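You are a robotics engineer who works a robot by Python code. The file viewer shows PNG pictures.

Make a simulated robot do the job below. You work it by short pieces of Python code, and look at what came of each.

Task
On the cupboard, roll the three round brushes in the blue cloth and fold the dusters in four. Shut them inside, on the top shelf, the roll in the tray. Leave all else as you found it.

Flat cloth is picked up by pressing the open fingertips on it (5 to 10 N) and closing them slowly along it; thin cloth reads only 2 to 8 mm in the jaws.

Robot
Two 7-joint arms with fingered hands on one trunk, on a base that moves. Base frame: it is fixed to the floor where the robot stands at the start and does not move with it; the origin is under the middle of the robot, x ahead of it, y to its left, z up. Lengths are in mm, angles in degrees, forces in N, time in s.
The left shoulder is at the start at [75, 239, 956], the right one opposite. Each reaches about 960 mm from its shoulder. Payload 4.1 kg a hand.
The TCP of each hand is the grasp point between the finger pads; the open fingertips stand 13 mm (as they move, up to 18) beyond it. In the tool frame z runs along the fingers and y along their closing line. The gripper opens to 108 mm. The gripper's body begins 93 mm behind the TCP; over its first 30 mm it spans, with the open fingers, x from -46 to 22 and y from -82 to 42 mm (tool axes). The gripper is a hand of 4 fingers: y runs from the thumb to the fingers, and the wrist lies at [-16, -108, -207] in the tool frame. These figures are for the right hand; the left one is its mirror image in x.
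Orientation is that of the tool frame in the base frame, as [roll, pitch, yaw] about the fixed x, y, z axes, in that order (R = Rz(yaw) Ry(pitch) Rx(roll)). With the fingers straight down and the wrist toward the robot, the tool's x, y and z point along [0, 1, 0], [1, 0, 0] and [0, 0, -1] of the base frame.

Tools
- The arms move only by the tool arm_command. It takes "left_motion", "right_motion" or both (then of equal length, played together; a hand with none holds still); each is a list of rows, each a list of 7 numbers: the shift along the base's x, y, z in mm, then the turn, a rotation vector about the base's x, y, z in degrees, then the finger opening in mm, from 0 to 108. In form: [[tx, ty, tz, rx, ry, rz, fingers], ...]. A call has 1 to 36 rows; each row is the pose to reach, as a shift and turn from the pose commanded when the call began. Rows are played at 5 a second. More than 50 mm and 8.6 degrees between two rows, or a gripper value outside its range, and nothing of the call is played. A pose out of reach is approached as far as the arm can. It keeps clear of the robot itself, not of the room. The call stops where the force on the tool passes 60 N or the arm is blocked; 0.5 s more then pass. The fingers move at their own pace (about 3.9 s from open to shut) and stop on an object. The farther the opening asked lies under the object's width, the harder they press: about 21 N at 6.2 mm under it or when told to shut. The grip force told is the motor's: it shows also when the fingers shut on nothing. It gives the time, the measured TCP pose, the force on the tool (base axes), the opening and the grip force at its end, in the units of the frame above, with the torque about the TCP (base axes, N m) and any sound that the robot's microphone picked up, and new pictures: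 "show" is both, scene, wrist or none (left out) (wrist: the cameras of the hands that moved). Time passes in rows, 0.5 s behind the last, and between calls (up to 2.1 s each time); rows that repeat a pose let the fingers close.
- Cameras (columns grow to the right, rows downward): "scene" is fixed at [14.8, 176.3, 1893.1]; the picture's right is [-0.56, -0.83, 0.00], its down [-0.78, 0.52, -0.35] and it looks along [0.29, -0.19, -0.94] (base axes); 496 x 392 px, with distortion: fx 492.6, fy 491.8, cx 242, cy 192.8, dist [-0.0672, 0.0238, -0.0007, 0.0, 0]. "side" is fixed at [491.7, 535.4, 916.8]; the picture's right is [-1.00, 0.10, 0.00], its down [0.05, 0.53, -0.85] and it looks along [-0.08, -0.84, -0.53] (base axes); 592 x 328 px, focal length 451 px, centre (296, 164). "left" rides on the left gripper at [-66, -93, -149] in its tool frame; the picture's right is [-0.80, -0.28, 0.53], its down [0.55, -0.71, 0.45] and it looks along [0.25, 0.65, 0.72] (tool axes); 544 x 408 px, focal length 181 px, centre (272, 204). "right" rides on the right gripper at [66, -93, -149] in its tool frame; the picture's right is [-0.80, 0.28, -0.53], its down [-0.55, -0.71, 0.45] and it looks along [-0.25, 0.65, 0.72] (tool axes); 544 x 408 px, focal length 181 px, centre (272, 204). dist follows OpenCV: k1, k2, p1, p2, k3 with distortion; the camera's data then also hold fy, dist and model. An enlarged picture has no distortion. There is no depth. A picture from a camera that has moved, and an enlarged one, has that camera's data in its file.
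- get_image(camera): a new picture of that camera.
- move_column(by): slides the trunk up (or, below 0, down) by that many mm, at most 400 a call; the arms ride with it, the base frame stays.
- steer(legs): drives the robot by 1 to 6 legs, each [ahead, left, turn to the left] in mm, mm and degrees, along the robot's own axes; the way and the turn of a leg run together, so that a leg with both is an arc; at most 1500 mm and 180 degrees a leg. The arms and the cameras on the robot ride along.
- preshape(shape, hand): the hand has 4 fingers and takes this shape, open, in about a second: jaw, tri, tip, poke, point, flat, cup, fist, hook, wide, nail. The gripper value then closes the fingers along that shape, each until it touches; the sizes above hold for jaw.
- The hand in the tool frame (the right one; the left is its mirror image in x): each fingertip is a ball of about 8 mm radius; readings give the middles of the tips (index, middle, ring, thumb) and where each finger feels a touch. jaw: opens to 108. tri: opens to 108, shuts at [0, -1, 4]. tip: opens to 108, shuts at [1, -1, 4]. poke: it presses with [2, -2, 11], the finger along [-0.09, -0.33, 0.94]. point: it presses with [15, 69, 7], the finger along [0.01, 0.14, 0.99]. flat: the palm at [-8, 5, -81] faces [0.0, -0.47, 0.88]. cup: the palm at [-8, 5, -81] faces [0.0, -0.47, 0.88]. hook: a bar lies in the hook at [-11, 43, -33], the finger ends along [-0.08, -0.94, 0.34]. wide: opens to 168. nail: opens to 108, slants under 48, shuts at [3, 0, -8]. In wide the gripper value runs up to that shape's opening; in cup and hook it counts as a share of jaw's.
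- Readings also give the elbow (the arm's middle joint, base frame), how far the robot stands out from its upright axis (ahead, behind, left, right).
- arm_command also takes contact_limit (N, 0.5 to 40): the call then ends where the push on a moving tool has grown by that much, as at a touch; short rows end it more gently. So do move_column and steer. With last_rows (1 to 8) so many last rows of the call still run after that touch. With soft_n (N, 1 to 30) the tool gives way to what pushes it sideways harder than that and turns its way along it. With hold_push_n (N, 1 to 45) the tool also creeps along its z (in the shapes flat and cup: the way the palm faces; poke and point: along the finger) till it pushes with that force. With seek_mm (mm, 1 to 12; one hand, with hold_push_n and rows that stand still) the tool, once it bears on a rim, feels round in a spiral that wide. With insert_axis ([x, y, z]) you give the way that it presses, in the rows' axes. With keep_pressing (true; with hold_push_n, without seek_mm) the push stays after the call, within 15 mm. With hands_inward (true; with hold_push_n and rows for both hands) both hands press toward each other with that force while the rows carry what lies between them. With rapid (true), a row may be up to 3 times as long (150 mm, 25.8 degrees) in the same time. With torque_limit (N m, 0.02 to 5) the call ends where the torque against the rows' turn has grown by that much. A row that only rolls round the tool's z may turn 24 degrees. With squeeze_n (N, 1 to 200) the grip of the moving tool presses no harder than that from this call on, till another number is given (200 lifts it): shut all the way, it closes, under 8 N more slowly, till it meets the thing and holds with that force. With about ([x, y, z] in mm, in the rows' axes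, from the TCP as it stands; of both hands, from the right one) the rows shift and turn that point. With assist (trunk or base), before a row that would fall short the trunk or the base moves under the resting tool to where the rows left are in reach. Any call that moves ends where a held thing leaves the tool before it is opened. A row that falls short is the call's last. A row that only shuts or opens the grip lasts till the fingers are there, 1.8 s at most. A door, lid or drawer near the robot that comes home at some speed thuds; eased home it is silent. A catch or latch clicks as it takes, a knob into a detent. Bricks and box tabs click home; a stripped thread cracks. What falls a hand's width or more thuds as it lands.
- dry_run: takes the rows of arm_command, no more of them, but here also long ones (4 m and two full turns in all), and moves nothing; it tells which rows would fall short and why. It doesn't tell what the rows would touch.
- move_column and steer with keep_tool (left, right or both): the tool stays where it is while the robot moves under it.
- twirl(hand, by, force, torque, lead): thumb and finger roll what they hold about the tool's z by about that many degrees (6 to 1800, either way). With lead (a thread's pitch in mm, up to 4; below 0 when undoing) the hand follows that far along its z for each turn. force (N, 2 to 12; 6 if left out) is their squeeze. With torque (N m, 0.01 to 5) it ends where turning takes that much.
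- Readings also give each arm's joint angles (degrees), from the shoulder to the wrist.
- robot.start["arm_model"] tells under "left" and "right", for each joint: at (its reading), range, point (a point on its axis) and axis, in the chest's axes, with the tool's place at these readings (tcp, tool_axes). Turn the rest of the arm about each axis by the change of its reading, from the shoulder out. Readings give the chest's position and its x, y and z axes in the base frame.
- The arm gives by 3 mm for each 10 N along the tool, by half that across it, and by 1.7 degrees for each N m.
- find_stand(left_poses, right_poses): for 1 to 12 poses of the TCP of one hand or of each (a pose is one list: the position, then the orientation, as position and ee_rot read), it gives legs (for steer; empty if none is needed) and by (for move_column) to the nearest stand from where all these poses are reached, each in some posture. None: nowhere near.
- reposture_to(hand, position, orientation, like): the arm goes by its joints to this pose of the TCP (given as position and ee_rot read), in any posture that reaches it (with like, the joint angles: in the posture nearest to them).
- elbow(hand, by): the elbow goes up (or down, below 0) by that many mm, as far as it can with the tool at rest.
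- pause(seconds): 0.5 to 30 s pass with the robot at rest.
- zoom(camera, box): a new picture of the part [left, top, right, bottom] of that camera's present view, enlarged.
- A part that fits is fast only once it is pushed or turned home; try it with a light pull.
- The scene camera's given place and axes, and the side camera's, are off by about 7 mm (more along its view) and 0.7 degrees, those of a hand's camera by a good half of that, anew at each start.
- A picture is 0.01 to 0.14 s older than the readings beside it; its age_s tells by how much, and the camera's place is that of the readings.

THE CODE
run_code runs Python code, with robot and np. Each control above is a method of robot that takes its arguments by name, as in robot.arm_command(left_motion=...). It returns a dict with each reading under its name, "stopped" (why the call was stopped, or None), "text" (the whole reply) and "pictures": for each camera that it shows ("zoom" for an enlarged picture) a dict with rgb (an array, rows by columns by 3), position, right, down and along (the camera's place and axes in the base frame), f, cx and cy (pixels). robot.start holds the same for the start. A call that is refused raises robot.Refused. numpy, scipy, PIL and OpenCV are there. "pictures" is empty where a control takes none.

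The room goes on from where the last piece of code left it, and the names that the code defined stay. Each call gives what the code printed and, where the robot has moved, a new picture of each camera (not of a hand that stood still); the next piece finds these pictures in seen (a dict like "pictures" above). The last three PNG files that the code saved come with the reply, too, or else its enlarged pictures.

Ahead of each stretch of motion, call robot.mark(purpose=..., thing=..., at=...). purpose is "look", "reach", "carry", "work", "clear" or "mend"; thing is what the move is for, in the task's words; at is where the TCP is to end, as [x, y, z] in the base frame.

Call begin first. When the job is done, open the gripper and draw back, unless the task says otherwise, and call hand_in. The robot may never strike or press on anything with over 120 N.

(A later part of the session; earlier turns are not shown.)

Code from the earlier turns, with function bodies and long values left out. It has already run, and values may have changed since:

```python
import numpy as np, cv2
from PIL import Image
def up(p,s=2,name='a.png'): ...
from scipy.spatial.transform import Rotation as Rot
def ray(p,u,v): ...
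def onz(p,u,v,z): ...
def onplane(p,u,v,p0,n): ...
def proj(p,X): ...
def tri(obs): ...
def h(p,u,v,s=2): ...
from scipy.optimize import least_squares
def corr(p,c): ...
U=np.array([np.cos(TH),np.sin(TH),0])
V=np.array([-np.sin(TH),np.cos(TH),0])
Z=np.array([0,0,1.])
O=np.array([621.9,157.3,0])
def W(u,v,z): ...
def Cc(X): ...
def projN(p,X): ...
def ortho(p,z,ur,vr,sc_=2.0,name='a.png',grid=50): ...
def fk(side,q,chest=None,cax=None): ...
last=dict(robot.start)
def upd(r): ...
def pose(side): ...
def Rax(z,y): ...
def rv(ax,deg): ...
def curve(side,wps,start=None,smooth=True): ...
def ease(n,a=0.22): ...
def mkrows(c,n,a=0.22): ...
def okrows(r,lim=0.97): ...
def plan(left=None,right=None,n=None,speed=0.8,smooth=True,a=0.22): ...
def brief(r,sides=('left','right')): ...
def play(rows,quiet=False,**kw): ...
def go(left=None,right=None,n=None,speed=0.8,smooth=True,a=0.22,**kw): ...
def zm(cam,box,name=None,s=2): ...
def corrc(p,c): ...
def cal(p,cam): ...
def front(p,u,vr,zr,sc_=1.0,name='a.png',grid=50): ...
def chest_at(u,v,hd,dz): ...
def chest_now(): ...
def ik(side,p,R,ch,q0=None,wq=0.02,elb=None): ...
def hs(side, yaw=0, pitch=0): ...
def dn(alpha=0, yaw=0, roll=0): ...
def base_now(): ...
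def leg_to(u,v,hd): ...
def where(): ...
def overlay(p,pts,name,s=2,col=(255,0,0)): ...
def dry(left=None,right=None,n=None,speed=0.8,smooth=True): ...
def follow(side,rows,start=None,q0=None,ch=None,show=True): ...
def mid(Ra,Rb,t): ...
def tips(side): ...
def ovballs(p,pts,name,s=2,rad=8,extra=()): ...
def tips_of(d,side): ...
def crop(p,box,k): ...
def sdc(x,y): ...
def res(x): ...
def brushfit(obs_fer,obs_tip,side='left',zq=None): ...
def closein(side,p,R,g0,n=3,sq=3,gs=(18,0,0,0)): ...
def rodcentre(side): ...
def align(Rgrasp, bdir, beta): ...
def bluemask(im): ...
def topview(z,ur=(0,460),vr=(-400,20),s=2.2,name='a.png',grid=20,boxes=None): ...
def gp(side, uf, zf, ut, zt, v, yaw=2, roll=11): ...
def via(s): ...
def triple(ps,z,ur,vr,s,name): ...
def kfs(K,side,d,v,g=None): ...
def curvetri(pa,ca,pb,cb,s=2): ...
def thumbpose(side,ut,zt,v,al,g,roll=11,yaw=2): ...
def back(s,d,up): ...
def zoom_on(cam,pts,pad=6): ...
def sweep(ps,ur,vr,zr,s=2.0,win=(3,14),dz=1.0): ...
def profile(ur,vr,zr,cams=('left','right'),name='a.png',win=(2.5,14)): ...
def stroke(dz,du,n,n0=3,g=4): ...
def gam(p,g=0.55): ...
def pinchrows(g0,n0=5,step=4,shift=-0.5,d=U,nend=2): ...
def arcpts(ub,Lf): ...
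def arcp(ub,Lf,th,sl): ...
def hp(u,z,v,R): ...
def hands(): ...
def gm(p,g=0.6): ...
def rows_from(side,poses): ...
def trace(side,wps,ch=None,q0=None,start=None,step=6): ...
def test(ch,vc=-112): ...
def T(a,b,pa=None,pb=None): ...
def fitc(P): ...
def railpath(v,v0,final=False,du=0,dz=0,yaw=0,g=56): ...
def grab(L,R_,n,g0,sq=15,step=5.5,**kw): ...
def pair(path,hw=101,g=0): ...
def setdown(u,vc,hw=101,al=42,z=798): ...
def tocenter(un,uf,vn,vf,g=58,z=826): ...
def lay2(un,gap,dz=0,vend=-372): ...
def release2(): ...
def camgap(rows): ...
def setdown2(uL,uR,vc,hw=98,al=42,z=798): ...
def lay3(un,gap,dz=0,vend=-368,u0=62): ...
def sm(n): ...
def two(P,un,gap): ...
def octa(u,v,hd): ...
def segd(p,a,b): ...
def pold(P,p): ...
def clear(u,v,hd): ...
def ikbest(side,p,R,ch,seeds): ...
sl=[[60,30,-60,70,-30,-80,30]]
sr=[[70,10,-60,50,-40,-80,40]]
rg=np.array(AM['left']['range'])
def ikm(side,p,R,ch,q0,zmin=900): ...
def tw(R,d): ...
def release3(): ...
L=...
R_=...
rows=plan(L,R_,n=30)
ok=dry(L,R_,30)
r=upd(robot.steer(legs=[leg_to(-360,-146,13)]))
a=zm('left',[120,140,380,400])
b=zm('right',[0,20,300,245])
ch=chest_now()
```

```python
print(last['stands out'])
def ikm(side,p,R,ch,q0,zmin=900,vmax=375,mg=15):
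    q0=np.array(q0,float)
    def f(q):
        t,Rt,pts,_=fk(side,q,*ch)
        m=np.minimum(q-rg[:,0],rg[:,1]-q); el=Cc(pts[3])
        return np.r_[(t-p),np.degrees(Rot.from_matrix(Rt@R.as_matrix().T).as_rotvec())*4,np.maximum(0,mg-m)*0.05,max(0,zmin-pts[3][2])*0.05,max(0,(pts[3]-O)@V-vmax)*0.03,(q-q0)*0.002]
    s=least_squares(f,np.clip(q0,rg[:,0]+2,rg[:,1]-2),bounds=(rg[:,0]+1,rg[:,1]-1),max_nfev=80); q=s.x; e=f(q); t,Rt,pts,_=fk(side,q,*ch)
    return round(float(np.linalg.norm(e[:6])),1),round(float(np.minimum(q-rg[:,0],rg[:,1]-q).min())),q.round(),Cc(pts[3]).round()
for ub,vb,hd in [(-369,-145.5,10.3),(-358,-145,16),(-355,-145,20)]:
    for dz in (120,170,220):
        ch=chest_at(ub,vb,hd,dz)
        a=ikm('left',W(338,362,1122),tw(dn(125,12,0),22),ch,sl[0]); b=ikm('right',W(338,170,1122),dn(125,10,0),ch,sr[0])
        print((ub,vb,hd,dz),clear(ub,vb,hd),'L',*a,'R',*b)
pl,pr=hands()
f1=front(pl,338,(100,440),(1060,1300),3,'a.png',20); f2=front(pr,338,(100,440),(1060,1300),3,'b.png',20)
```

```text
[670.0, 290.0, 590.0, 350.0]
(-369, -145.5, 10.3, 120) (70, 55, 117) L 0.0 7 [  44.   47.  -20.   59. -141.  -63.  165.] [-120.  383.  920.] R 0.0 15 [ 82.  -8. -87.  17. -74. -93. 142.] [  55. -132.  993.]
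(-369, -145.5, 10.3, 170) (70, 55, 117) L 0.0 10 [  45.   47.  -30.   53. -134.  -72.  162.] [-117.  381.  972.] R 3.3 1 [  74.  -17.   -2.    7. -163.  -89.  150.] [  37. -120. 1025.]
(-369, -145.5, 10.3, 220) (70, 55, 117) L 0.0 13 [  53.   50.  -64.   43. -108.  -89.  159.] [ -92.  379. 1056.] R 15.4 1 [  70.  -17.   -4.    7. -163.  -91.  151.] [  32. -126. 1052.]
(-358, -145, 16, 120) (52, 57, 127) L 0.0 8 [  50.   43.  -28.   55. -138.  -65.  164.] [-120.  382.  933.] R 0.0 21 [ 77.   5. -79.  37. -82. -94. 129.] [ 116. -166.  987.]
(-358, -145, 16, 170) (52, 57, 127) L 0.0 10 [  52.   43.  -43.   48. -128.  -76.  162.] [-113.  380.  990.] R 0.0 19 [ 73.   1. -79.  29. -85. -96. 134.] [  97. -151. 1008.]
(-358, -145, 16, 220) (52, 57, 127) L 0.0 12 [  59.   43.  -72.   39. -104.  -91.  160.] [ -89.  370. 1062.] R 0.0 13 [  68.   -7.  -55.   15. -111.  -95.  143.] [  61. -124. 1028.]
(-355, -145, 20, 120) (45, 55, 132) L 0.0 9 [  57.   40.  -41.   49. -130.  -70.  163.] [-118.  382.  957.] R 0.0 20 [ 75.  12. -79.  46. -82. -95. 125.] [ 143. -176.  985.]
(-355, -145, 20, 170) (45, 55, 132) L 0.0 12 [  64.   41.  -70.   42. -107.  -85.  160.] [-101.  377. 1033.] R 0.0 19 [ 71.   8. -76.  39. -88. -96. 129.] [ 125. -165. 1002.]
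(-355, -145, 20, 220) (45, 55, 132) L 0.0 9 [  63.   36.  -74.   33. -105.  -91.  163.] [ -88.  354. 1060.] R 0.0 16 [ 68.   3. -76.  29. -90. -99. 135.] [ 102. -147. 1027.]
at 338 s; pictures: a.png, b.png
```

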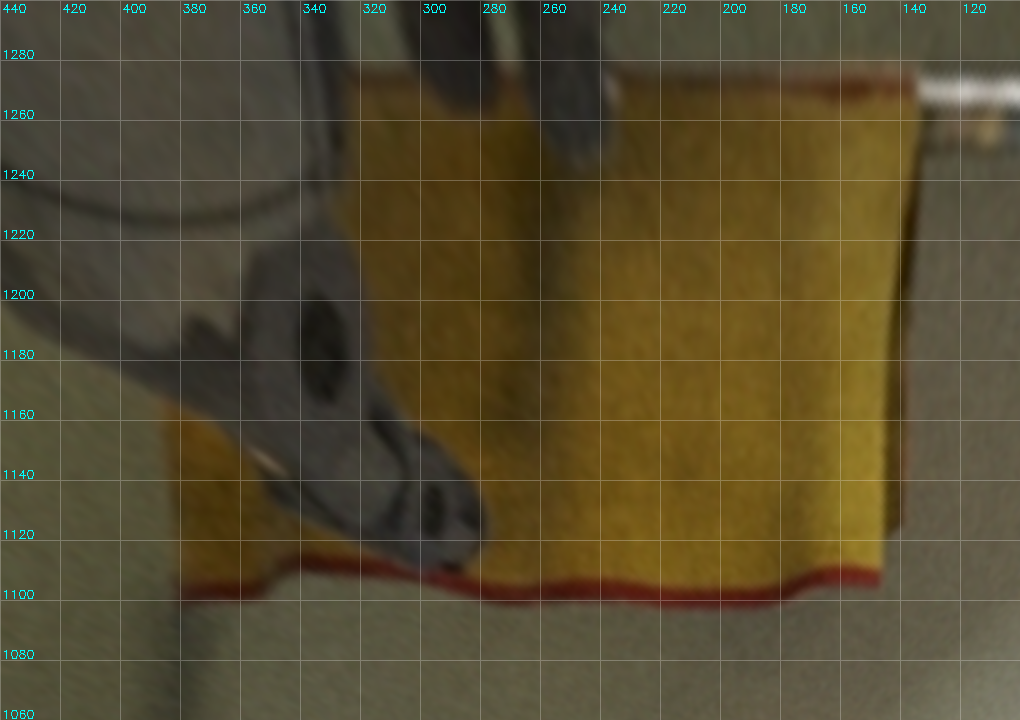

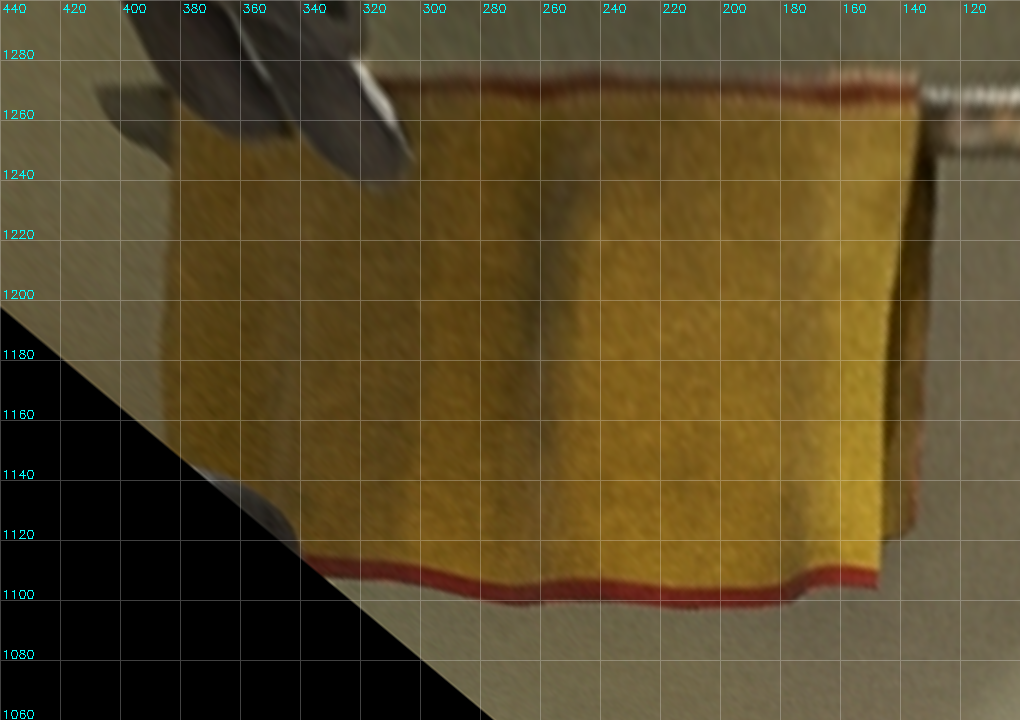

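```python
def swivel(side,p,R,ch,q0,q3s):
    out=[];q=np.array(q0,float)
    for q3 in q3s:
        def f(x):
            t,Rt,pts,_=fk(side,x,*ch); return np.r_[t-p,np.degrees(Rot.from_matrix(Rt@R.as_matrix().T).as_rotvec())*4,(x[2]-q3)*0.5]
        s=least_squares(f,q,max_nfev=60); q=s.x; t,Rt,pts,_=fk(side,q,*ch)
        print('   ',q.round(),Cc(pts[3]).round(),round(float(np.linalg.norm(f(q)[:6])),1))
ch=chest_now(); q0=last['left_joint angles']
for u,v,z,al,yw,t in ((221,211,1082,99,10.3,10),(270,250,1090,106,10,14),(292,310,1098,114,10,18),(298,362,1106,122,10,22)):
    print(u,v,z,al); swivel('left',W(u,v,z),tw(dn(al,yw,0),t),ch,q0,(-125,-110,-95,-80,-60,-40))
L=[(W(268,235,1088),tw(dn(105,10,0),13),56),(W(292,300,1098),tw(dn(114,10,0),18),56),(W(296,362,1106),tw(dn(122,10,0),22),56)]
R_=[(W(258,15,1088),dn(105,3,0),56),(W(280,45,1098),dn(114,2,0),56),(W(292,70,1106),dn(122,1,0),56)]
rows=plan(L,R_,n=12); print(camgap(rows)); dry(L,R_,12)
for o in follow('left',rows['left'],show=False): print(o[0].round(),o[3].round())
o=follow('right',rows['right'])
```

```text
221 211 1082 99
    [  73.   55. -125.   96.  -65. -113.  137.] [ -72.  389. 1209.] 0.0
    [  63.   59. -110.   96.  -73. -104.  133.] [-106.  410. 1176.] 0.0
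    [ 54.  60. -95.  96. -80. -95. 131.] [-138.  421. 1142.] 0.0
    [ 44.  59. -80.  96. -87. -86. 130.] [-170.  424. 1105.] 0.0
    [ 31.  56. -60.  95. -96. -74. 131.] [-210.  415. 1052.] 0.0
    [  20.   48.  -40.   96. -108.  -59.  134.] [-249.  386.  994.] 0.0
270 250 1090 106
    [  73.   53. -125.   81.  -65. -112.  145.] [ -62.  379. 1205.] 0.0
    [  65.   56. -110.   80.  -74. -103.  142.] [ -90.  398. 1176.] 0.0
    [ 57.  57. -95.  80. -83. -95. 140.] [-117.  409. 1145.] 0.0
    [ 48.  57. -80.  80. -91. -87. 140.] [-143.  413. 1111.] 0.0
    [  37.   54.  -60.   80. -103.  -76.  141.] [-176.  406. 1063.] 0.0
    [  27.   47.  -40.   80. -117.  -64.  145.] [-206.  384. 1011.] 0.0
292 310 1098 114
    [  71.   52. -125.   64.  -64. -113.  153.] [ -62.  376. 1188.] 0.0
    [  64.   54. -110.   63.  -75. -106.  151.] [ -85.  391. 1165.] 0.0
    [ 57.  55. -95.  63. -85. -99. 150.] [-107.  400. 1140.] 0.0
    [ 50.  55. -80.  63. -95. -92. 150.] [-127.  403. 1113.] 0.0
    [  41.   52.  -60.   63. -109.  -83.  152.] [-153.  399. 1073.] 0.0
    [  33.   47.  -40.   64. -124.  -73.  156.] [-175.  384. 1031.] 0.0
298 362 1106 122
    [  67.   49. -125.   46.  -61. -115.  161.] [ -61.  367. 1159.] 0.0
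    [  62.   50. -110.   45.  -74. -110.  159.] [ -78.  377. 1143.] 0.0
    [  57.   51.  -95.   45.  -86. -105.  159.] [ -93.  383. 1125.] 0.0
    [ 52.  51. -80.  45. -97. -99. 159.] [-108.  386. 1105.] 0.0
    [  45.   49.  -60.   46. -113.  -92.  160.] [-126.  384. 1077.] 0.0
    [  39.   46.  -40.   47. -129.  -85.  164.] [-142.  374. 1046.] 0.0
[ 49.  54.  60.  67.  77.  89. 103. 115. 128. 141. 151. 155.]
12 rows: every row is in reach
[  60.   59. -103.   94.  -76. -100.  133.] [-117.  414. 1161.]
[  60.   58. -103.   90.  -77. -100.  135.] [-111.  410. 1161.]
[  61.   57. -103.   85.  -77.  -99.  137.] [-104.  404. 1160.]
[  61.   56. -103.   81.  -78.  -99.  140.] [ -99.  400. 1158.]
[  61.   55. -103.   76.  -79. -100.  142.] [ -96.  397. 1157.]
[  61.   55. -103.   71.  -79. -101.  144.] [ -95.  396. 1156.]
[  61.   55. -103.   67.  -80. -102.  147.] [ -94.  395. 1154.]
[  61.   54. -102.   62.  -81. -103.  150.] [ -93.  393. 1151.]
[  60.   53. -102.   57.  -81. -104.  153.] [ -92.  390. 1146.]
[  60.   52. -102.   52.  -81. -106.  155.] [ -90.  387. 1141.]
[  59.   52. -101.   48.  -81. -107.  157.] [ -89.  384. 1136.]
[  59.   51. -101.   46.  -81. -107.  159.] [ -88.  383. 1133.]
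   [ 39.  14. -63.  80. -99. -80. 108.] 0.0 0.0 [   6. -355.  952.] [ 61. -27. 940.]
   [  42.   11.  -63.   70. -103.  -85.  113.] 0.0 0.0 [  18. -329.  965.] [ 93.  -8. 928.]
   [  47.    6.  -63.   57. -107.  -89.  119.] 0.0 0.0 [  31. -290.  985.] [130.  19. 917.]
   [  52.    1.  -62.   43. -110.  -95.  126.] 0.0 0.0 [  36. -247. 1008.] [163.  43. 907.]
   [  54.   -1.  -62.   37. -111.  -97.  128.] 0.0 0.0 [  36. -229. 1017.] [174.  52. 904.]
at 338 s; pictures: scene, side
```

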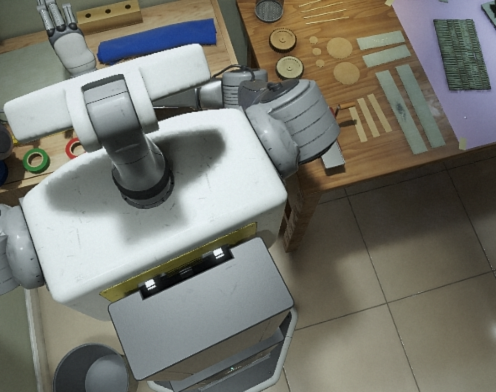

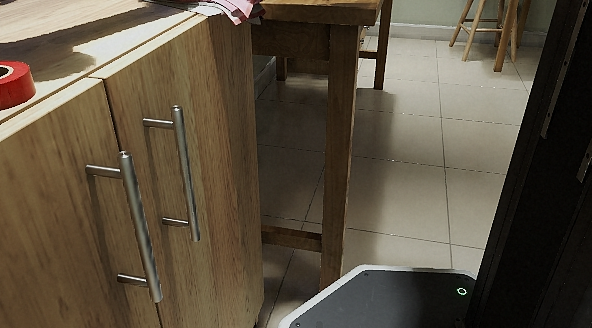

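```python
robot.mark(purpose='reach',thing='yellow duster on the rail',at=W(296,362,1106).tolist())
r=play(rows); print(last['stands out'])
for ub,vb,hd in [(-356,-145,19),(-356,-143,18)]:
    for dz in (190,215):
        ch=chest_at(ub,vb,hd,dz)
        a=ikm('left',W(296,362,1106),tw(dn(122,10,0),22),ch,last['left_joint angles'],vmax=420); a2=ikm('left',W(340,360,1122),tw(dn(125,10,0),22),ch,last['left_joint angles'],vmax=420); b=ikm('right',W(338,170,1122),dn(125,10,0),ch,last['right_joint angles'])
        print((ub,vb,hd,dz),clear(ub,vb,hd),'Lpre',*a,'L',*a2,'R',*b)
```

```text
t 341.4 stopped None
left C [ 296.5  354.4 1104.6] rot [56.2, -18.4, 91.5] F [-3.6, 1.1, -1.2] w 55.1 gf 0.0 q [57.3, 51.2, -96.6, 45.6, -84.8, -105.6, 158.5] elb [ -95.3  381.  1128. ]
right C [ 291.6   70.  1106. ] rot [58.0, -0.4, 71.0] F [2.4, 2.2, -2.9] w 54.5 gf 0.1 q [54.6, -2.0, -61.5, 35.3, -111.6, -97.7, 128.8] elb [  30.6 -225.3 1019. ]
  | left joints allow a turn about the tool's z of: [320.0, -10.0]
  | right joints allow a turn about the tool's z of: [20.0, -260.0]
  | the left forearm leant on something, up to 33 N
  | hardest press of base, trunk or arm so far: 33 N
  | stops so far: 3
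[780.0, 290.0, 560.0, 320.0]
(-356, -145, 19, 190) (47, 56, 131) Lpre 0.0 17 [ 69.  50. -97.  54. -87. -97. 155.] [-119.  407. 1091.] L 0.0 10 [ 69.  41. -91.  38. -89. -95. 162.] [ -81.  367. 1071.] R 0.0 24 [  65.    3.  -58.   33. -108.  -91.  133.] [  98. -158.  989.]
(-356, -145, 19, 215) (47, 56, 131) Lpre 0.0 15 [ 67.  48. -97.  51. -87. -99. 157.] [-115.  399. 1098.] L 0.0 8 [ 67.  38. -92.  33. -89. -97. 164.] [ -76.  355. 1078.] R 0.0 22 [  64.    0.  -58.   28. -109.  -93.  136.] [  88. -147. 1008.]
(-356, -143, 18, 190) (48, 55, 131) Lpre 0.0 17 [ 68.  51. -97.  56. -87. -97. 155.] [-118.  412. 1093.] L 0.0 11 [ 68.  43. -91.  40. -89. -95. 161.] [ -80.  374. 1073.] R 0.0 24 [  65.    1.  -58.   32. -109.  -91.  134.] [  94. -156.  991.]
(-356, -143, 18, 215) (48, 55, 131) Lpre 0.0 16 [ 66.  49. -97.  52. -87. -99. 156.] [-113.  404. 1101.] L 0.0 9 [ 67.  40. -91.  35. -89. -97. 163.] [ -75.  363. 1080.] R 0.0 22 [  65.   -1.  -57.   26. -110.  -93.  137.] [  83. -144. 1010.]
at 341 s; hardest press of base, trunk or arm so far: 33 N; pictures: scene, right, left, side
```

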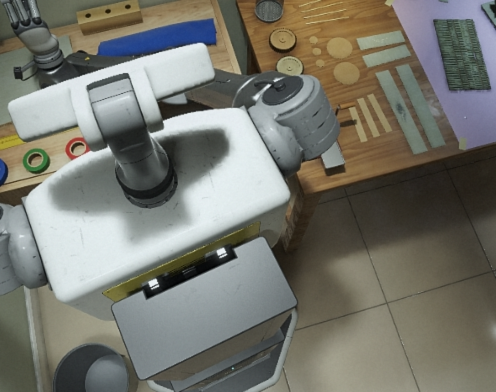

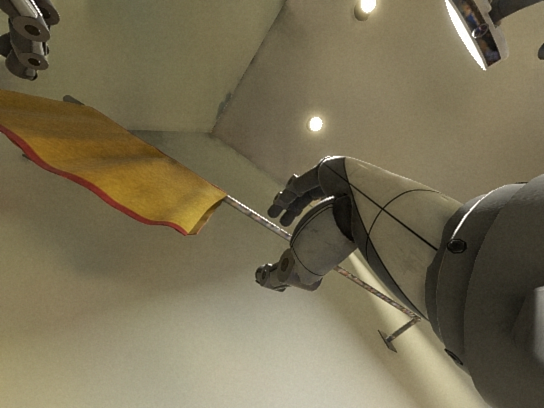

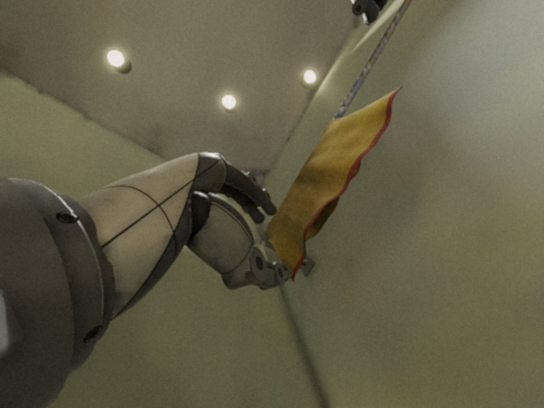

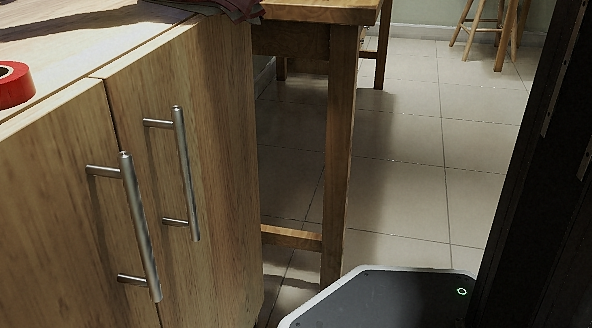

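```python
g=robot.get_image(camera='scene'); print(g['text'][:1500])
p,R=pose('left'); print(np.degrees((R*tw(dn(122,10,0),22).inv()).as_rotvec()).round(1))
pl,pr=hands()
up(pl,2,'a.png'); up(pr,2,'b.png')
s=zm('scene',[0,150,200,392],'c.png',2)
```

```text
taken
[-0.1  0.2 -0.6]
at 341 s; hardest press of base, trunk or arm so far: 33 N; pictures: a.png, b.png, c.png
```

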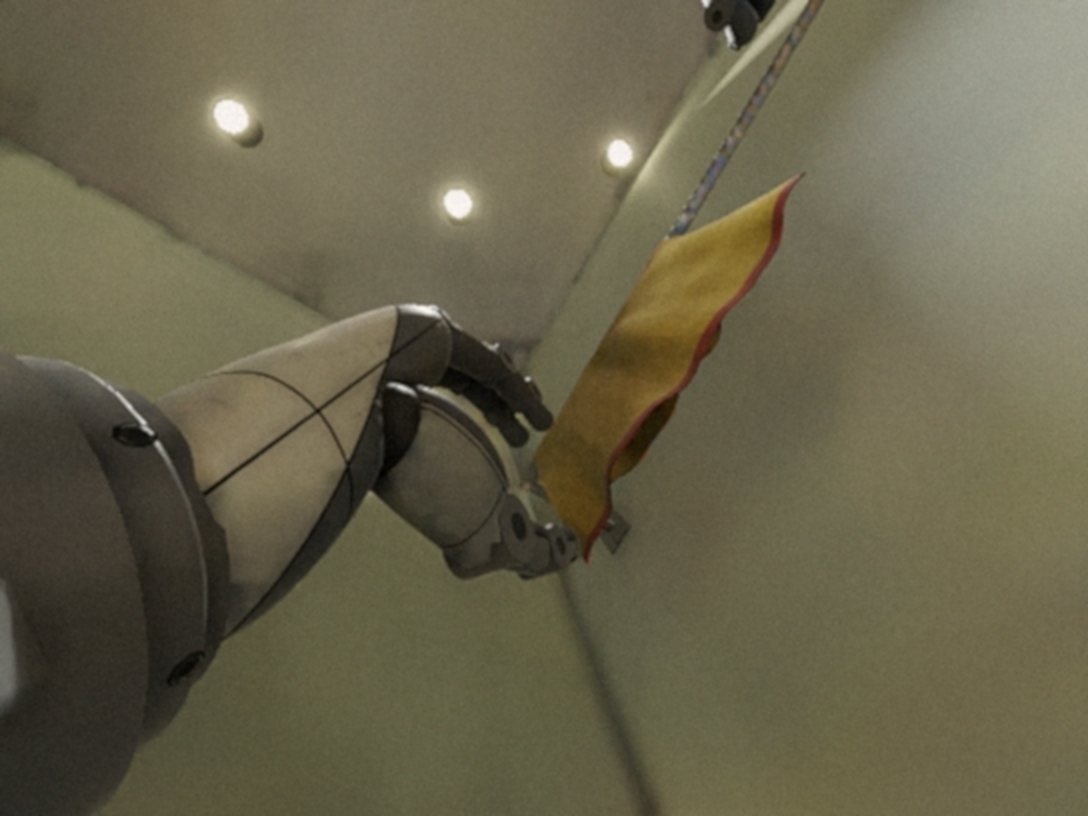

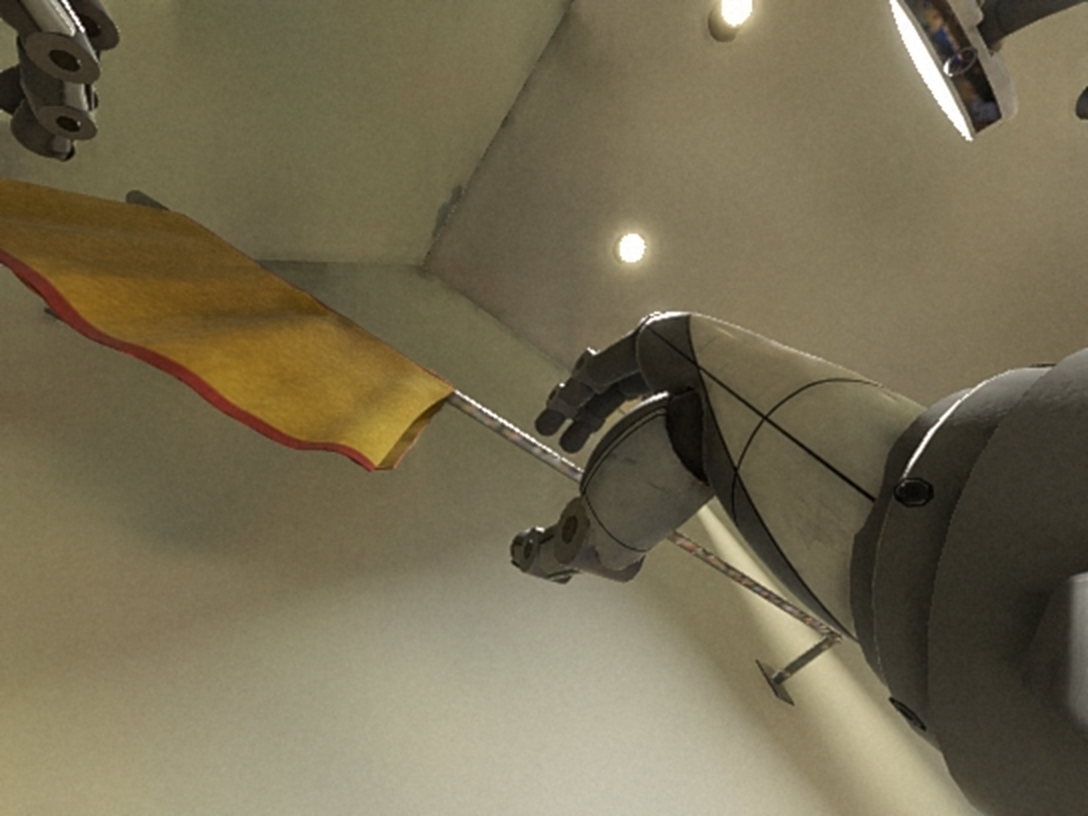

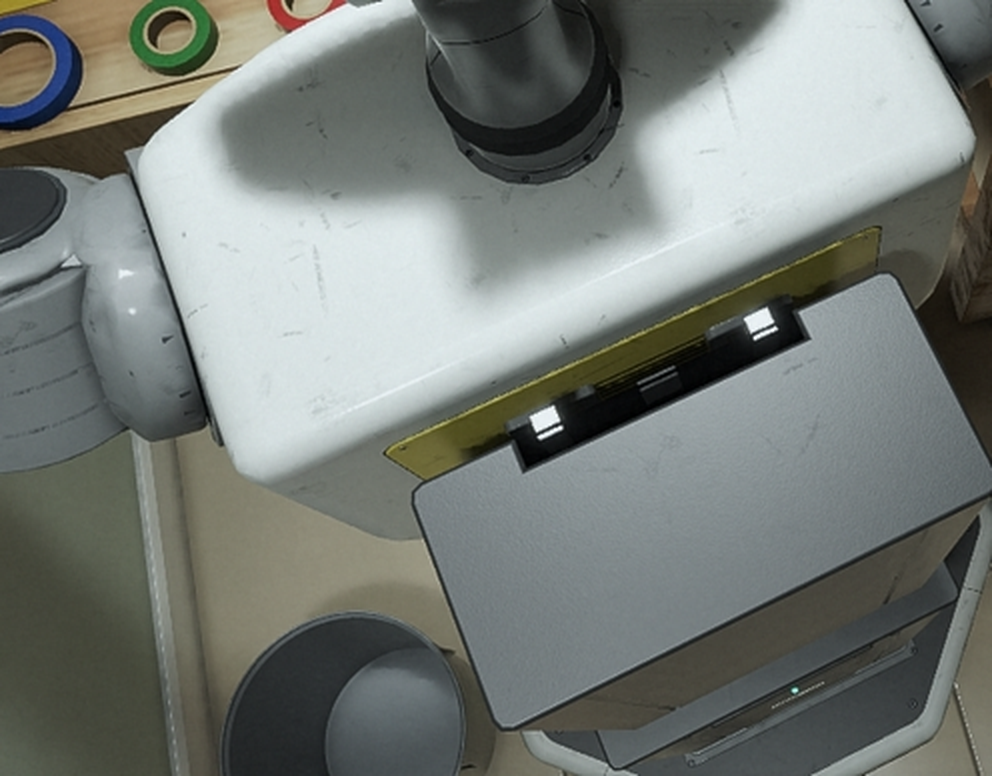

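```python
for x,y in ((650,810),(600,680),(565,585)):
    print('L',Cc(onplane(pl,x/2-0.25,y/2-0.25,W(452,0,0),U)))
for x,y in ((270,261),(425,265)):
    print('R',Cc(onplane(pr,x/2-0.25,y/2-0.25,W(452,0,0),U)))
sc_=cal(s,'scene')
for x,y in ((176,450),(200,690),(210,770)): print('floor',Cc(onplane(sc_,x/2,y/2,W(0,0,0),Z)))
for x,y in ((137,450),(160,690),(170,770)): print('skirt top z80',Cc(onplane(sc_,x/2,y/2,W(0,0,80),Z)))
t,Rt,pts,_=fk('left',np.array(last['left_joint angles']),*chest_now()); print([Cc(x).round() for x in pts],Cc(t))
```

```text
L [ 452.   496.2 1083.1]
L [ 452.   496.  1169.6]
L [ 452.   493.6 1291. ]
R [ 452.   492.4 1614.7]
R [ 452.   500.5 2633.7]
floor [-65.7 480.9   0. ]
floor [-348.9  486.2   -0. ]
floor [-437.5  485.7    0. ]
skirt top z80 [-75.4 496.5  80. ]
skirt top z80 [-347.   500.3   80. ]
skirt top z80 [-431.9  499.    80. ]
[array([-331.,   26., 1239.]), array([-326.,   99., 1249.]), array([-261.,  188., 1218.]), array([ -93.,  379., 1128.]), array([ -10.,  423., 1070.]), array([163., 388., 916.]), array([185., 379., 966.])] [ 295.4  354.1 1106.3]
at 341 s; hardest press of base, trunk or arm so far: 33 N; pictures: none, as the robot has not moved
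```

```python
def fore(side,q,ch):
    t,Rt,pts,ax=fk(side,np.array(q,float),*ch)
    a,b=np.array(pts[4]),np.array(pts[5]); d=(b-a)/np.linalg.norm(b-a)
    e=a+d*((np.array(pts[3])-a)@d)
    return Cc(pts[3]).round(),Cc(e).round(),Cc(a).round(),Cc(b).round(),np.array([ax[3]@U,ax[3]@V,ax[3][2]]).round(2) if len(np.shape(ax))==2 else None
ch=chest_now()
print(fore('left',[59.3,59.6,-103.6,96.4,-76.3,-100.2,132],ch))
print(fore('left',last['left_joint angles'],ch))
```

```text
(array([-122.,  413., 1165.]), array([ -87.,  451., 1136.]), array([ -55.,  382., 1083.]), array([ 27., 208., 950.]), array([-0.7,  0.3, -0.7]))
(array([ -93.,  379., 1128.]), array([ -79.,  437., 1130.]), array([ -10.,  423., 1070.]), array([163., 388., 916.]), array([-0.6,  0.2, -0.7]))
at 341 s; hardest press of base, trunk or arm so far: 33 N; pictures: none, as the robot has not moved
```

```python
g=robot.get_image(camera='left')['pictures']['left']; p,R=pose('left')
print(Cc(np.array(g['position'])),Cc(p+R.apply([-66,-93,-149])))
print(rows['left'][-1], last['text'])
```

```text
[233.9 317.  931.1] [233.8 316.8 931.8]
[121.9 116.   24.4   7.3 -24.8   3.6  56. ] time_s: 341.4
left_position: [1021.3, 389.6, 1104.6]
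left_ee_rot: [56.2, -18.4, 91.5]
left_wrist_force: [-3.6, 1.1, -1.2]
left_wrist_torque: [0.33, 0.16, 0.25]
left_gripper_width: 55.1
left_finger_force: 0.0
left_shape: tri
left_fingertips: [[-8.5, 34.8, 3.9], [9.0, 35.6, 4.6], [27.7, -8.4, -60.1], [3.1, -37.0, 3.3]]
left_joint angles: [57.3, 51.2, -96.6, 45.6, -84.8, -105.6, 158.5]
left_elbow: [662.0, 548.0, 1128.0]
right_position: [919.9, 123.9, 1106.0]
right_ee_rot: [58.0, -0.4, 71.0]
right_wrist_force: [2.4, 2.2, -2.9]
right_wrist_torque: [-0.03, -0.88, -0.22]
right_gripper_width: 54.5
right_finger_force: 0.1
right_shape: tri
right_fingertips: [[10.2, 34.2, 4.0], [-8.6, 34.5, 4.0], [-26.3, -7.6, -59.7], [-3.0, -36.1, 2.3]]
right_joint angles: [54.6, -2.0, -61.5, 35.3, -111.6, -97.7, 128.8]
right_elbow: [574.0, -65.0, 1019.0]
left joints allow a turn about the tool's z of: [320.0, -10.0]
right joints allow a turn about the tool's z of: [20.0, -260.0]
the left forearm leant on something, up to 33 N
trunk travel left (down, up): [-745.0, 195.0]
robot x, y, heading: [220.1, 139.0, -9.5]
stands out: [780.0, 290.0, 560.0, 320.0]
chest position: [223.8, 142.5, 1238.4]
chest axes: [[0.986, -0.1666, -0.0029], [0.1666, 0.986, 0.0018], [0.0025, -0.0023, 1.0]]
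hardest press of base, trunk or arm so far: 33 N
stops so far: 3
at 341 s; hardest press of base, trunk or arm so far: 33 N; pictures: none, as the robot has not moved
```

```python
def wallgap(q,ch):
    t,Rt,pts,ax=fk('left',np.array(q,float),*ch)
    a,b=pts[4],pts[5]; d=(b-a)/np.linalg.norm(b-a); e=a+d*((pts[3]-a)@d)
    return int(497-Cc(e)[1]),int(497-Cc(b)[1])
def worst(p,R,ch,q0,q3s=(-112,-97,-82,-67)):
    out=[];q=np.array(q0,float)
    for q3 in q3s:
        def f(x):
            t,Rt,pts,_=fk('left',x,*ch); return np.r_[t-p,np.degrees(Rot.from_matrix(Rt@R.as_matrix().T).as_rotvec())*4,(x[2]-q3)*0.5]
        q=least_squares(f,q,max_nfev=60).x; out.append((wallgap(q,ch)[0],int(q[3]),int(q[5]),int(q[6]),int(np.linalg.norm(f(q)[:6]))))
    return out,wallgap(q,ch)[1]
q0=last['left_joint angles']; print('now',wallgap(q0,chest_now()),'first touch',wallgap([59.3,59.6,-103.6,96.4,-76.3,-100.2,132],chest_now()))
for st in [(-369,-145.5,10.3,283),(-365,-150,19,283),(-365,-150,19,215),(-365,-150,16,215)]:
    ch=chest_at(*st); print(st,clear(*st[:3]))
    for u,v,z,al,yw,t in ((303,358,1106,121,24,6),(340,360,1122,123,24,6)):
        print('  L',u,*worst(W(u,v,z),tw(dn(al,yw,0),t),ch,q0))
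    print('  R',*ikm('right',W(338,170,1122),dn(122,14,0),ch,last['right_joint angles']))
```

```text
now (59, 108) first touch (45, 288)
(-369, -145.5, 10.3, 283) (70, 55, 117)
  L 303 [(83, 49, -114, 157, 0), (75, 48, -109, 155, 0), (72, 48, -103, 154, 0), (75, 48, -97, 154, 0)] 163
  L 340 [(112, 36, -110, 162, 0), (106, 35, -106, 161, 0), (105, 35, -101, 160, 0), (107, 34, -96, 160, 0)] 159
  R 23.8 1 [  65.  -17.   -7.    7. -163.  -90.  155.] [  24. -135. 1087.]
(-365, -150, 19, 283) (56, 58, 129)
  L 303 [(109, 38, -109, 161, 0), (104, 37, -104, 160, 0), (104, 36, -99, 159, 0), (108, 36, -94, 159, 0)] 163
  L 340 [(161, 17, -102, 170, 0), (161, 15, -100, 170, 0), (161, 15, -98, 170, 0), (163, 15, -95, 170, 0)] 159
  R 0.8 1 [  63.  -10.   -4.    7. -163.  -95.  154.] [  50. -116. 1076.]
(-365, -150, 19, 215) (56, 58, 129)
  L 303 [(79, 51, -107, 155, 0), (71, 50, -101, 153, 0), (69, 49, -95, 152, 0), (72, 49, -89, 152, 0)] 163
  L 340 [(111, 37, -103, 161, 0), (105, 36, -99, 160, 0), (104, 35, -94, 159, 0), (106, 35, -89, 159, 0)] 159
  R 0.0 25 [  64.    2.  -58.   31. -108.  -89.  139.] [  84. -161. 1007.]
(-365, -150, 16, 215) (59, 60, 124)
  L 303 [(71, 55, -109, 154, 0), (62, 54, -103, 152, 0), (59, 53, -96, 151, 0), (63, 53, -90, 151, 0)] 163
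  L 340 [(100, 42, -105, 159, 0), (92, 41, -100, 158, 0), (90, 40, -95, 157, 0), (92, 40, -90, 157, 0)] 159
  R 0.0 19 [  66.   -4.  -56.   23. -110.  -90.  143.] [  65. -148. 1017.]
at 341 s; hardest press of base, trunk or arm so far: 33 N; pictures: none, as the robot has not moved
```

```python
L=[(W(303,355,1106),tw(dn(121,24,0),6),56)]
rows=plan(L,None,n=5); dry(L,None,5)
for o in follow('left',rows['left'],show=False): print(o[0].round(),wallgap(o[0],chest_now()))
robot.mark(purpose='mend',thing='left forearm away from the wall, at the yellow duster',at=W(303,355,1106).tolist())
r=play(rows); print(wallgap(last['left_joint angles'],chest_now()),last['stands out'])
```

```text
5 rows: every row is in reach
[  57.   50.  -96.   46.  -83. -106.  158.] (62, 118)
[  56.   50.  -94.   47.  -81. -106.  157.] (66, 131)
[  56.   49.  -93.   47.  -79. -106.  156.] (70, 145)
[  55.   48.  -91.   48.  -77. -106.  155.] (74, 158)
[  55.   47.  -90.   48.  -76. -106.  155.] (77, 166)
t 343.0 stopped None
left C [ 302.4  363.3 1107.3] rot [58.8, -5.4, 97.9] F [-3.7, 0.6, -1.4] w 55.1 gf 0.1 q [54.1, 48.3, -87.7, 49.5, -78.5, -105.4, 153.6] elb [ -94.4  369.7 1105. ]
  | left joints allow a turn about the tool's z of: [260.0, -20.0]
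  | the left forearm leant on something, up to 33 N
  | hardest press of base, trunk or arm so far: 33 N
  | stops so far: 3
(67, 158) [790.0, 290.0, 540.0, 310.0]
at 343 s; hardest press of base, trunk or arm so far: 33 N; pictures: scene, right, left, side
```

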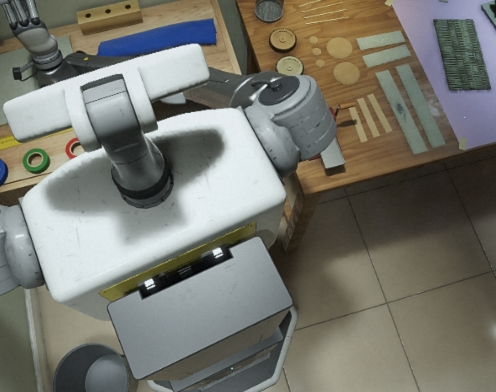

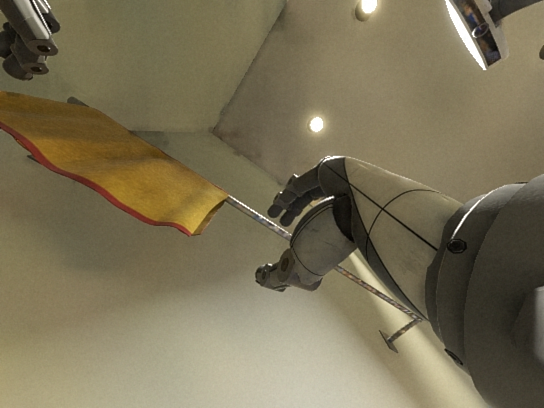

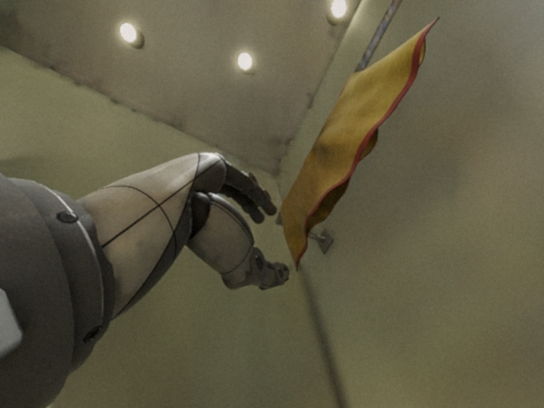

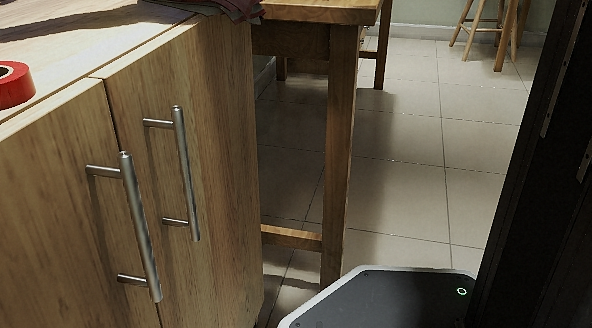

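```python
robot.mark(purpose='reach',thing='yellow duster on the rail',at=W(338,170,1122).tolist())
print(clear(-367,-151,20),leg_to(-367,-151,20))
r=upd(robot.steer(legs=[leg_to(-367,-151,20)],keep_tool='left')); brief(r); where(); print(wallgap(last['left_joint angles'],chest_now()))
if not r['stopped']:
    r=upd(robot.move_column(by=-55,keep_tool='both')); brief(r); where(); print(wallgap(last['left_joint angles'],chest_now()))
```

```text
(57, 57, 130) [-0.8, -6.3, 9.67]
t 345.0 stopped None
left C [ 302.4  363.8 1106.9] rot [58.7, -5.1, 97.6] F [-3.9, 0.7, -0.1] w 55.1 gf 0.1 q [59.3, 32.6, -87.6, 34.1, -81.2, -100.6, 160.8] elb [-107.5  326.6 1086. ]
right C [ 245.8  176.7 1105. ] rot [58.0, -0.3, 80.8] F [1.1, 2.6, -1.7] w 54.5 gf 0.0 q [54.5, -1.7, -61.6, 36.1, -111.6, -97.5, 128.3] elb [  40.1 -163.4 1018. ]
  | hardest press of base, trunk or arm so far: 33 N
  | stops so far: 3
base C [-367.4 -150.1 1237.1] hd 20.0 [218.0, 136.0, -0.1]
(108, 159)
t 346.5 stopped None
left C [ 302.3  363.  1107.9] rot [58.7, -5.2, 97.7] F [-3.1, -1.4, -1.9] w 55.1 gf 0.1 q [62.7, 39.2, -87.2, 46.0, -81.0, -97.8, 154.8] elb [-116.8  358.3 1069. ]
right C [ 245.5  176.3 1106. ] rot [58.1, -0.3, 80.7] F [2.9, 2.7, -3.9] w 54.5 gf 0.0 q [56.2, 2.6, -60.9, 47.7, -110.0, -91.8, 121.2] elb [  61.8 -182.1  976. ]
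  | hardest press of base, trunk or arm so far: 33 N
  | stops so far: 3
base C [-367.7 -150.6 1183.3] hd 20.0 [218.0, 136.0, -0.1]
(77, 160)
at 346 s; hardest press of base, trunk or arm so far: 33 N; pictures: scene, right, side
```

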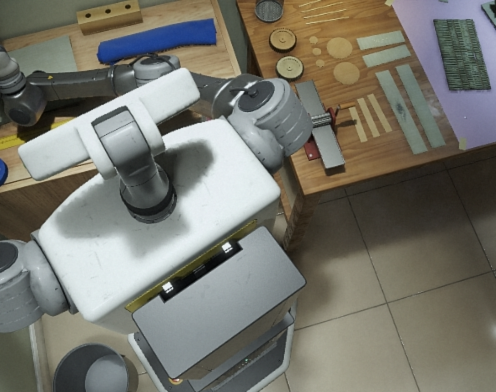

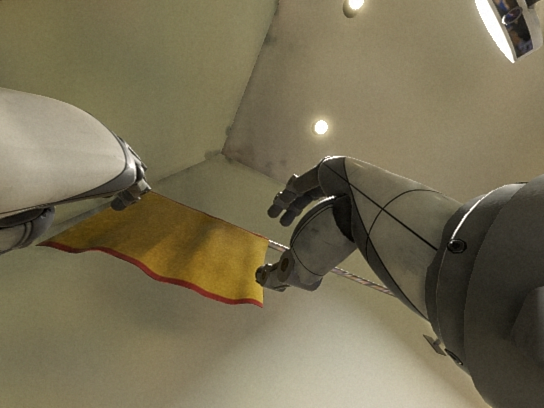

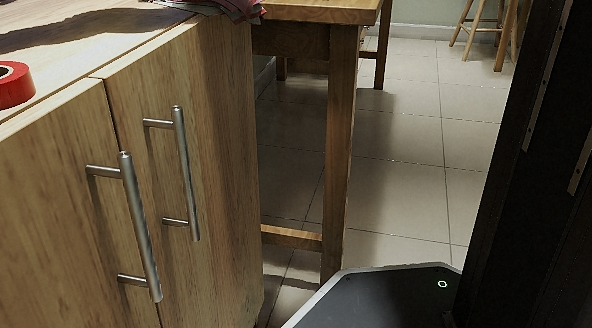

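```python
pl,pr=hands(); up(pl,2,'a.png'); up(pr,2,'b.png')
```

```text
at 346 s; hardest press of base, trunk or arm so far: 33 N; pictures: a.png, b.png
```

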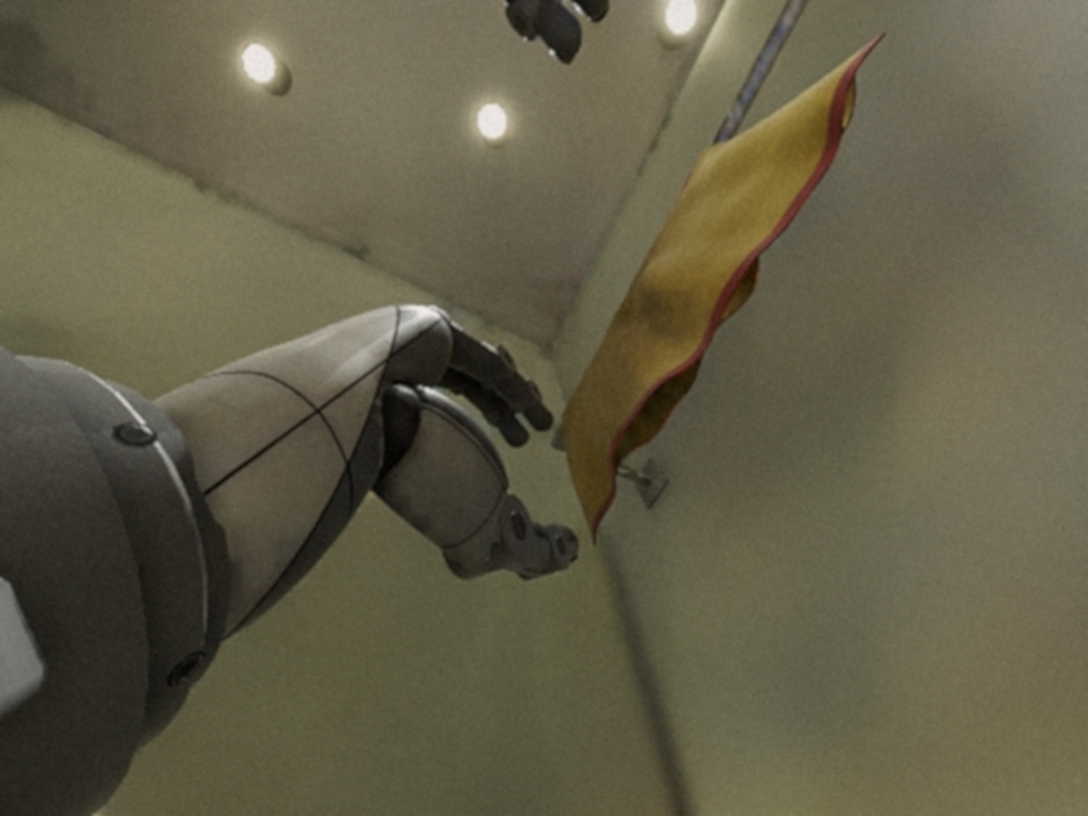

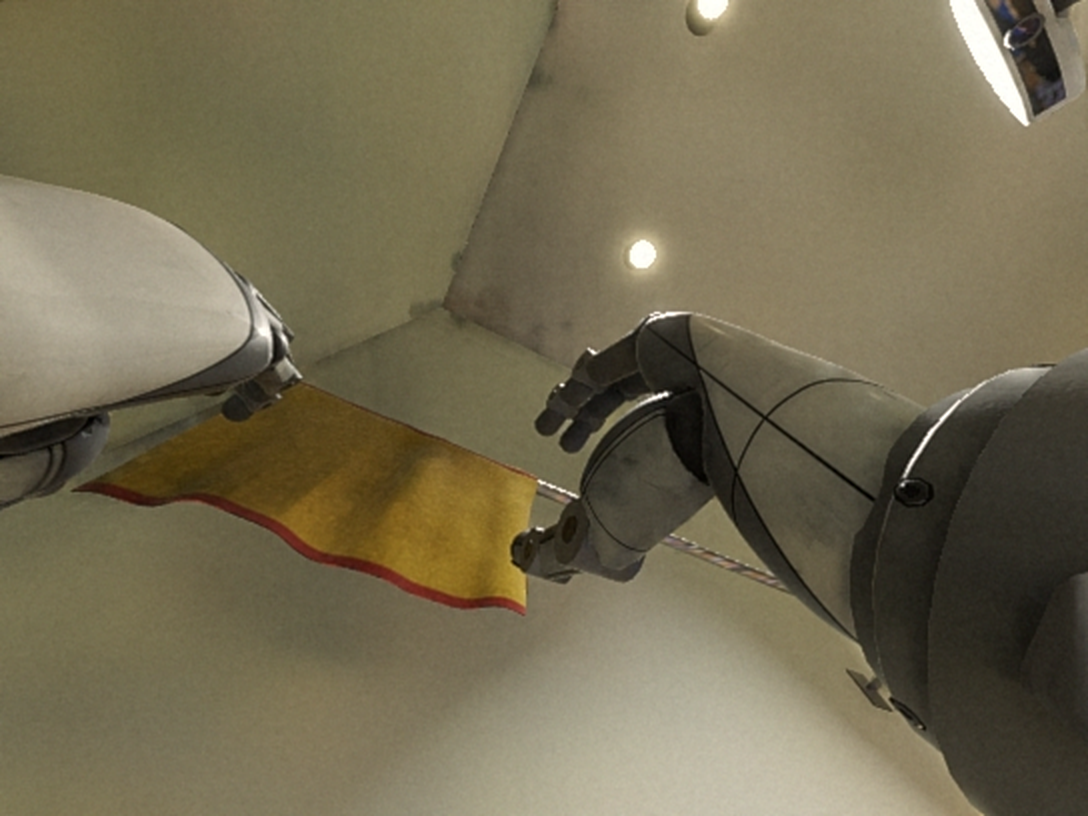

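```python
for a,b in (((885,33),(524,615)),((595,545),(73,490)),((715,143),(537,478))):
    X,e=tri([h(pl,*a),h(pr,*b)]); print(Cc(X),e)
hl=[(885,33),(862,65),(848,95),(843,125),(836,155),(815,190),(790,225),(760,255),(735,290),(718,325),(700,360),(670,380),(645,402),(625,435),(615,460),(615,490),(608,512),(598,530),(595,545)]
hr=[(524,615),(505,607),(485,607),(462,609),(440,603),(410,592),(380,577),(350,568),(315,561),(290,545),(270,529),(240,517),(210,504),(190,499),(165,504),(145,506),(110,496),(90,491),(73,490)]
curvetri(pl,hl,pr,hr)
up_=zm('right',[20,180,290,330],'b.png',2); up_=zm('left',[270,0,470,290],'a.png',2)
```

```text
[ 335.7  147.2 1101.7] [0.7, 0.7]
[ 347.   388.1 1103.6] [0.3, 0.3]
[ 337.9  130.5 1262.8] [5.8, 5.8]
   [ 335.7  147.2 1101.7] 0.7
   [ 335.9  155.7 1103.6] 0.1
   [ 336.9  165.9 1102.8] 0.0
   [ 343.   172.3 1105.4] 0.1
   [ 345.6  183.1 1102.7] 0.0
   [ 345.5  196.9 1101.8] 0.0
   [ 344.1  211.8 1101.5] 0.0
   [ 338.3  227.5 1098.8] 0.0
   [ 336.8  243.6 1098.8] 0.1
   [ 339.1  258.8 1100. ] 0.0
   [ 342.   275.4 1102.7] 0.0
   [ 333.4  289.5 1100.8] 0.0
   [ 327.9  303.6 1100. ] 0.1
   [ 329.   323.2 1103.2] 0.1
   [ 332.4  338.4 1105.8] 0.0
   [ 338.6  351.7 1100.9] 0.1
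   [ 342.8  366.2 1103.1] 0.0
   [ 343.3  378.4 1102.8] 0.1
   [ 347.   388.1 1103.6] 0.3
at 346 s; hardest press of base, trunk or arm so far: 33 N; pictures: b.png, a.png
```

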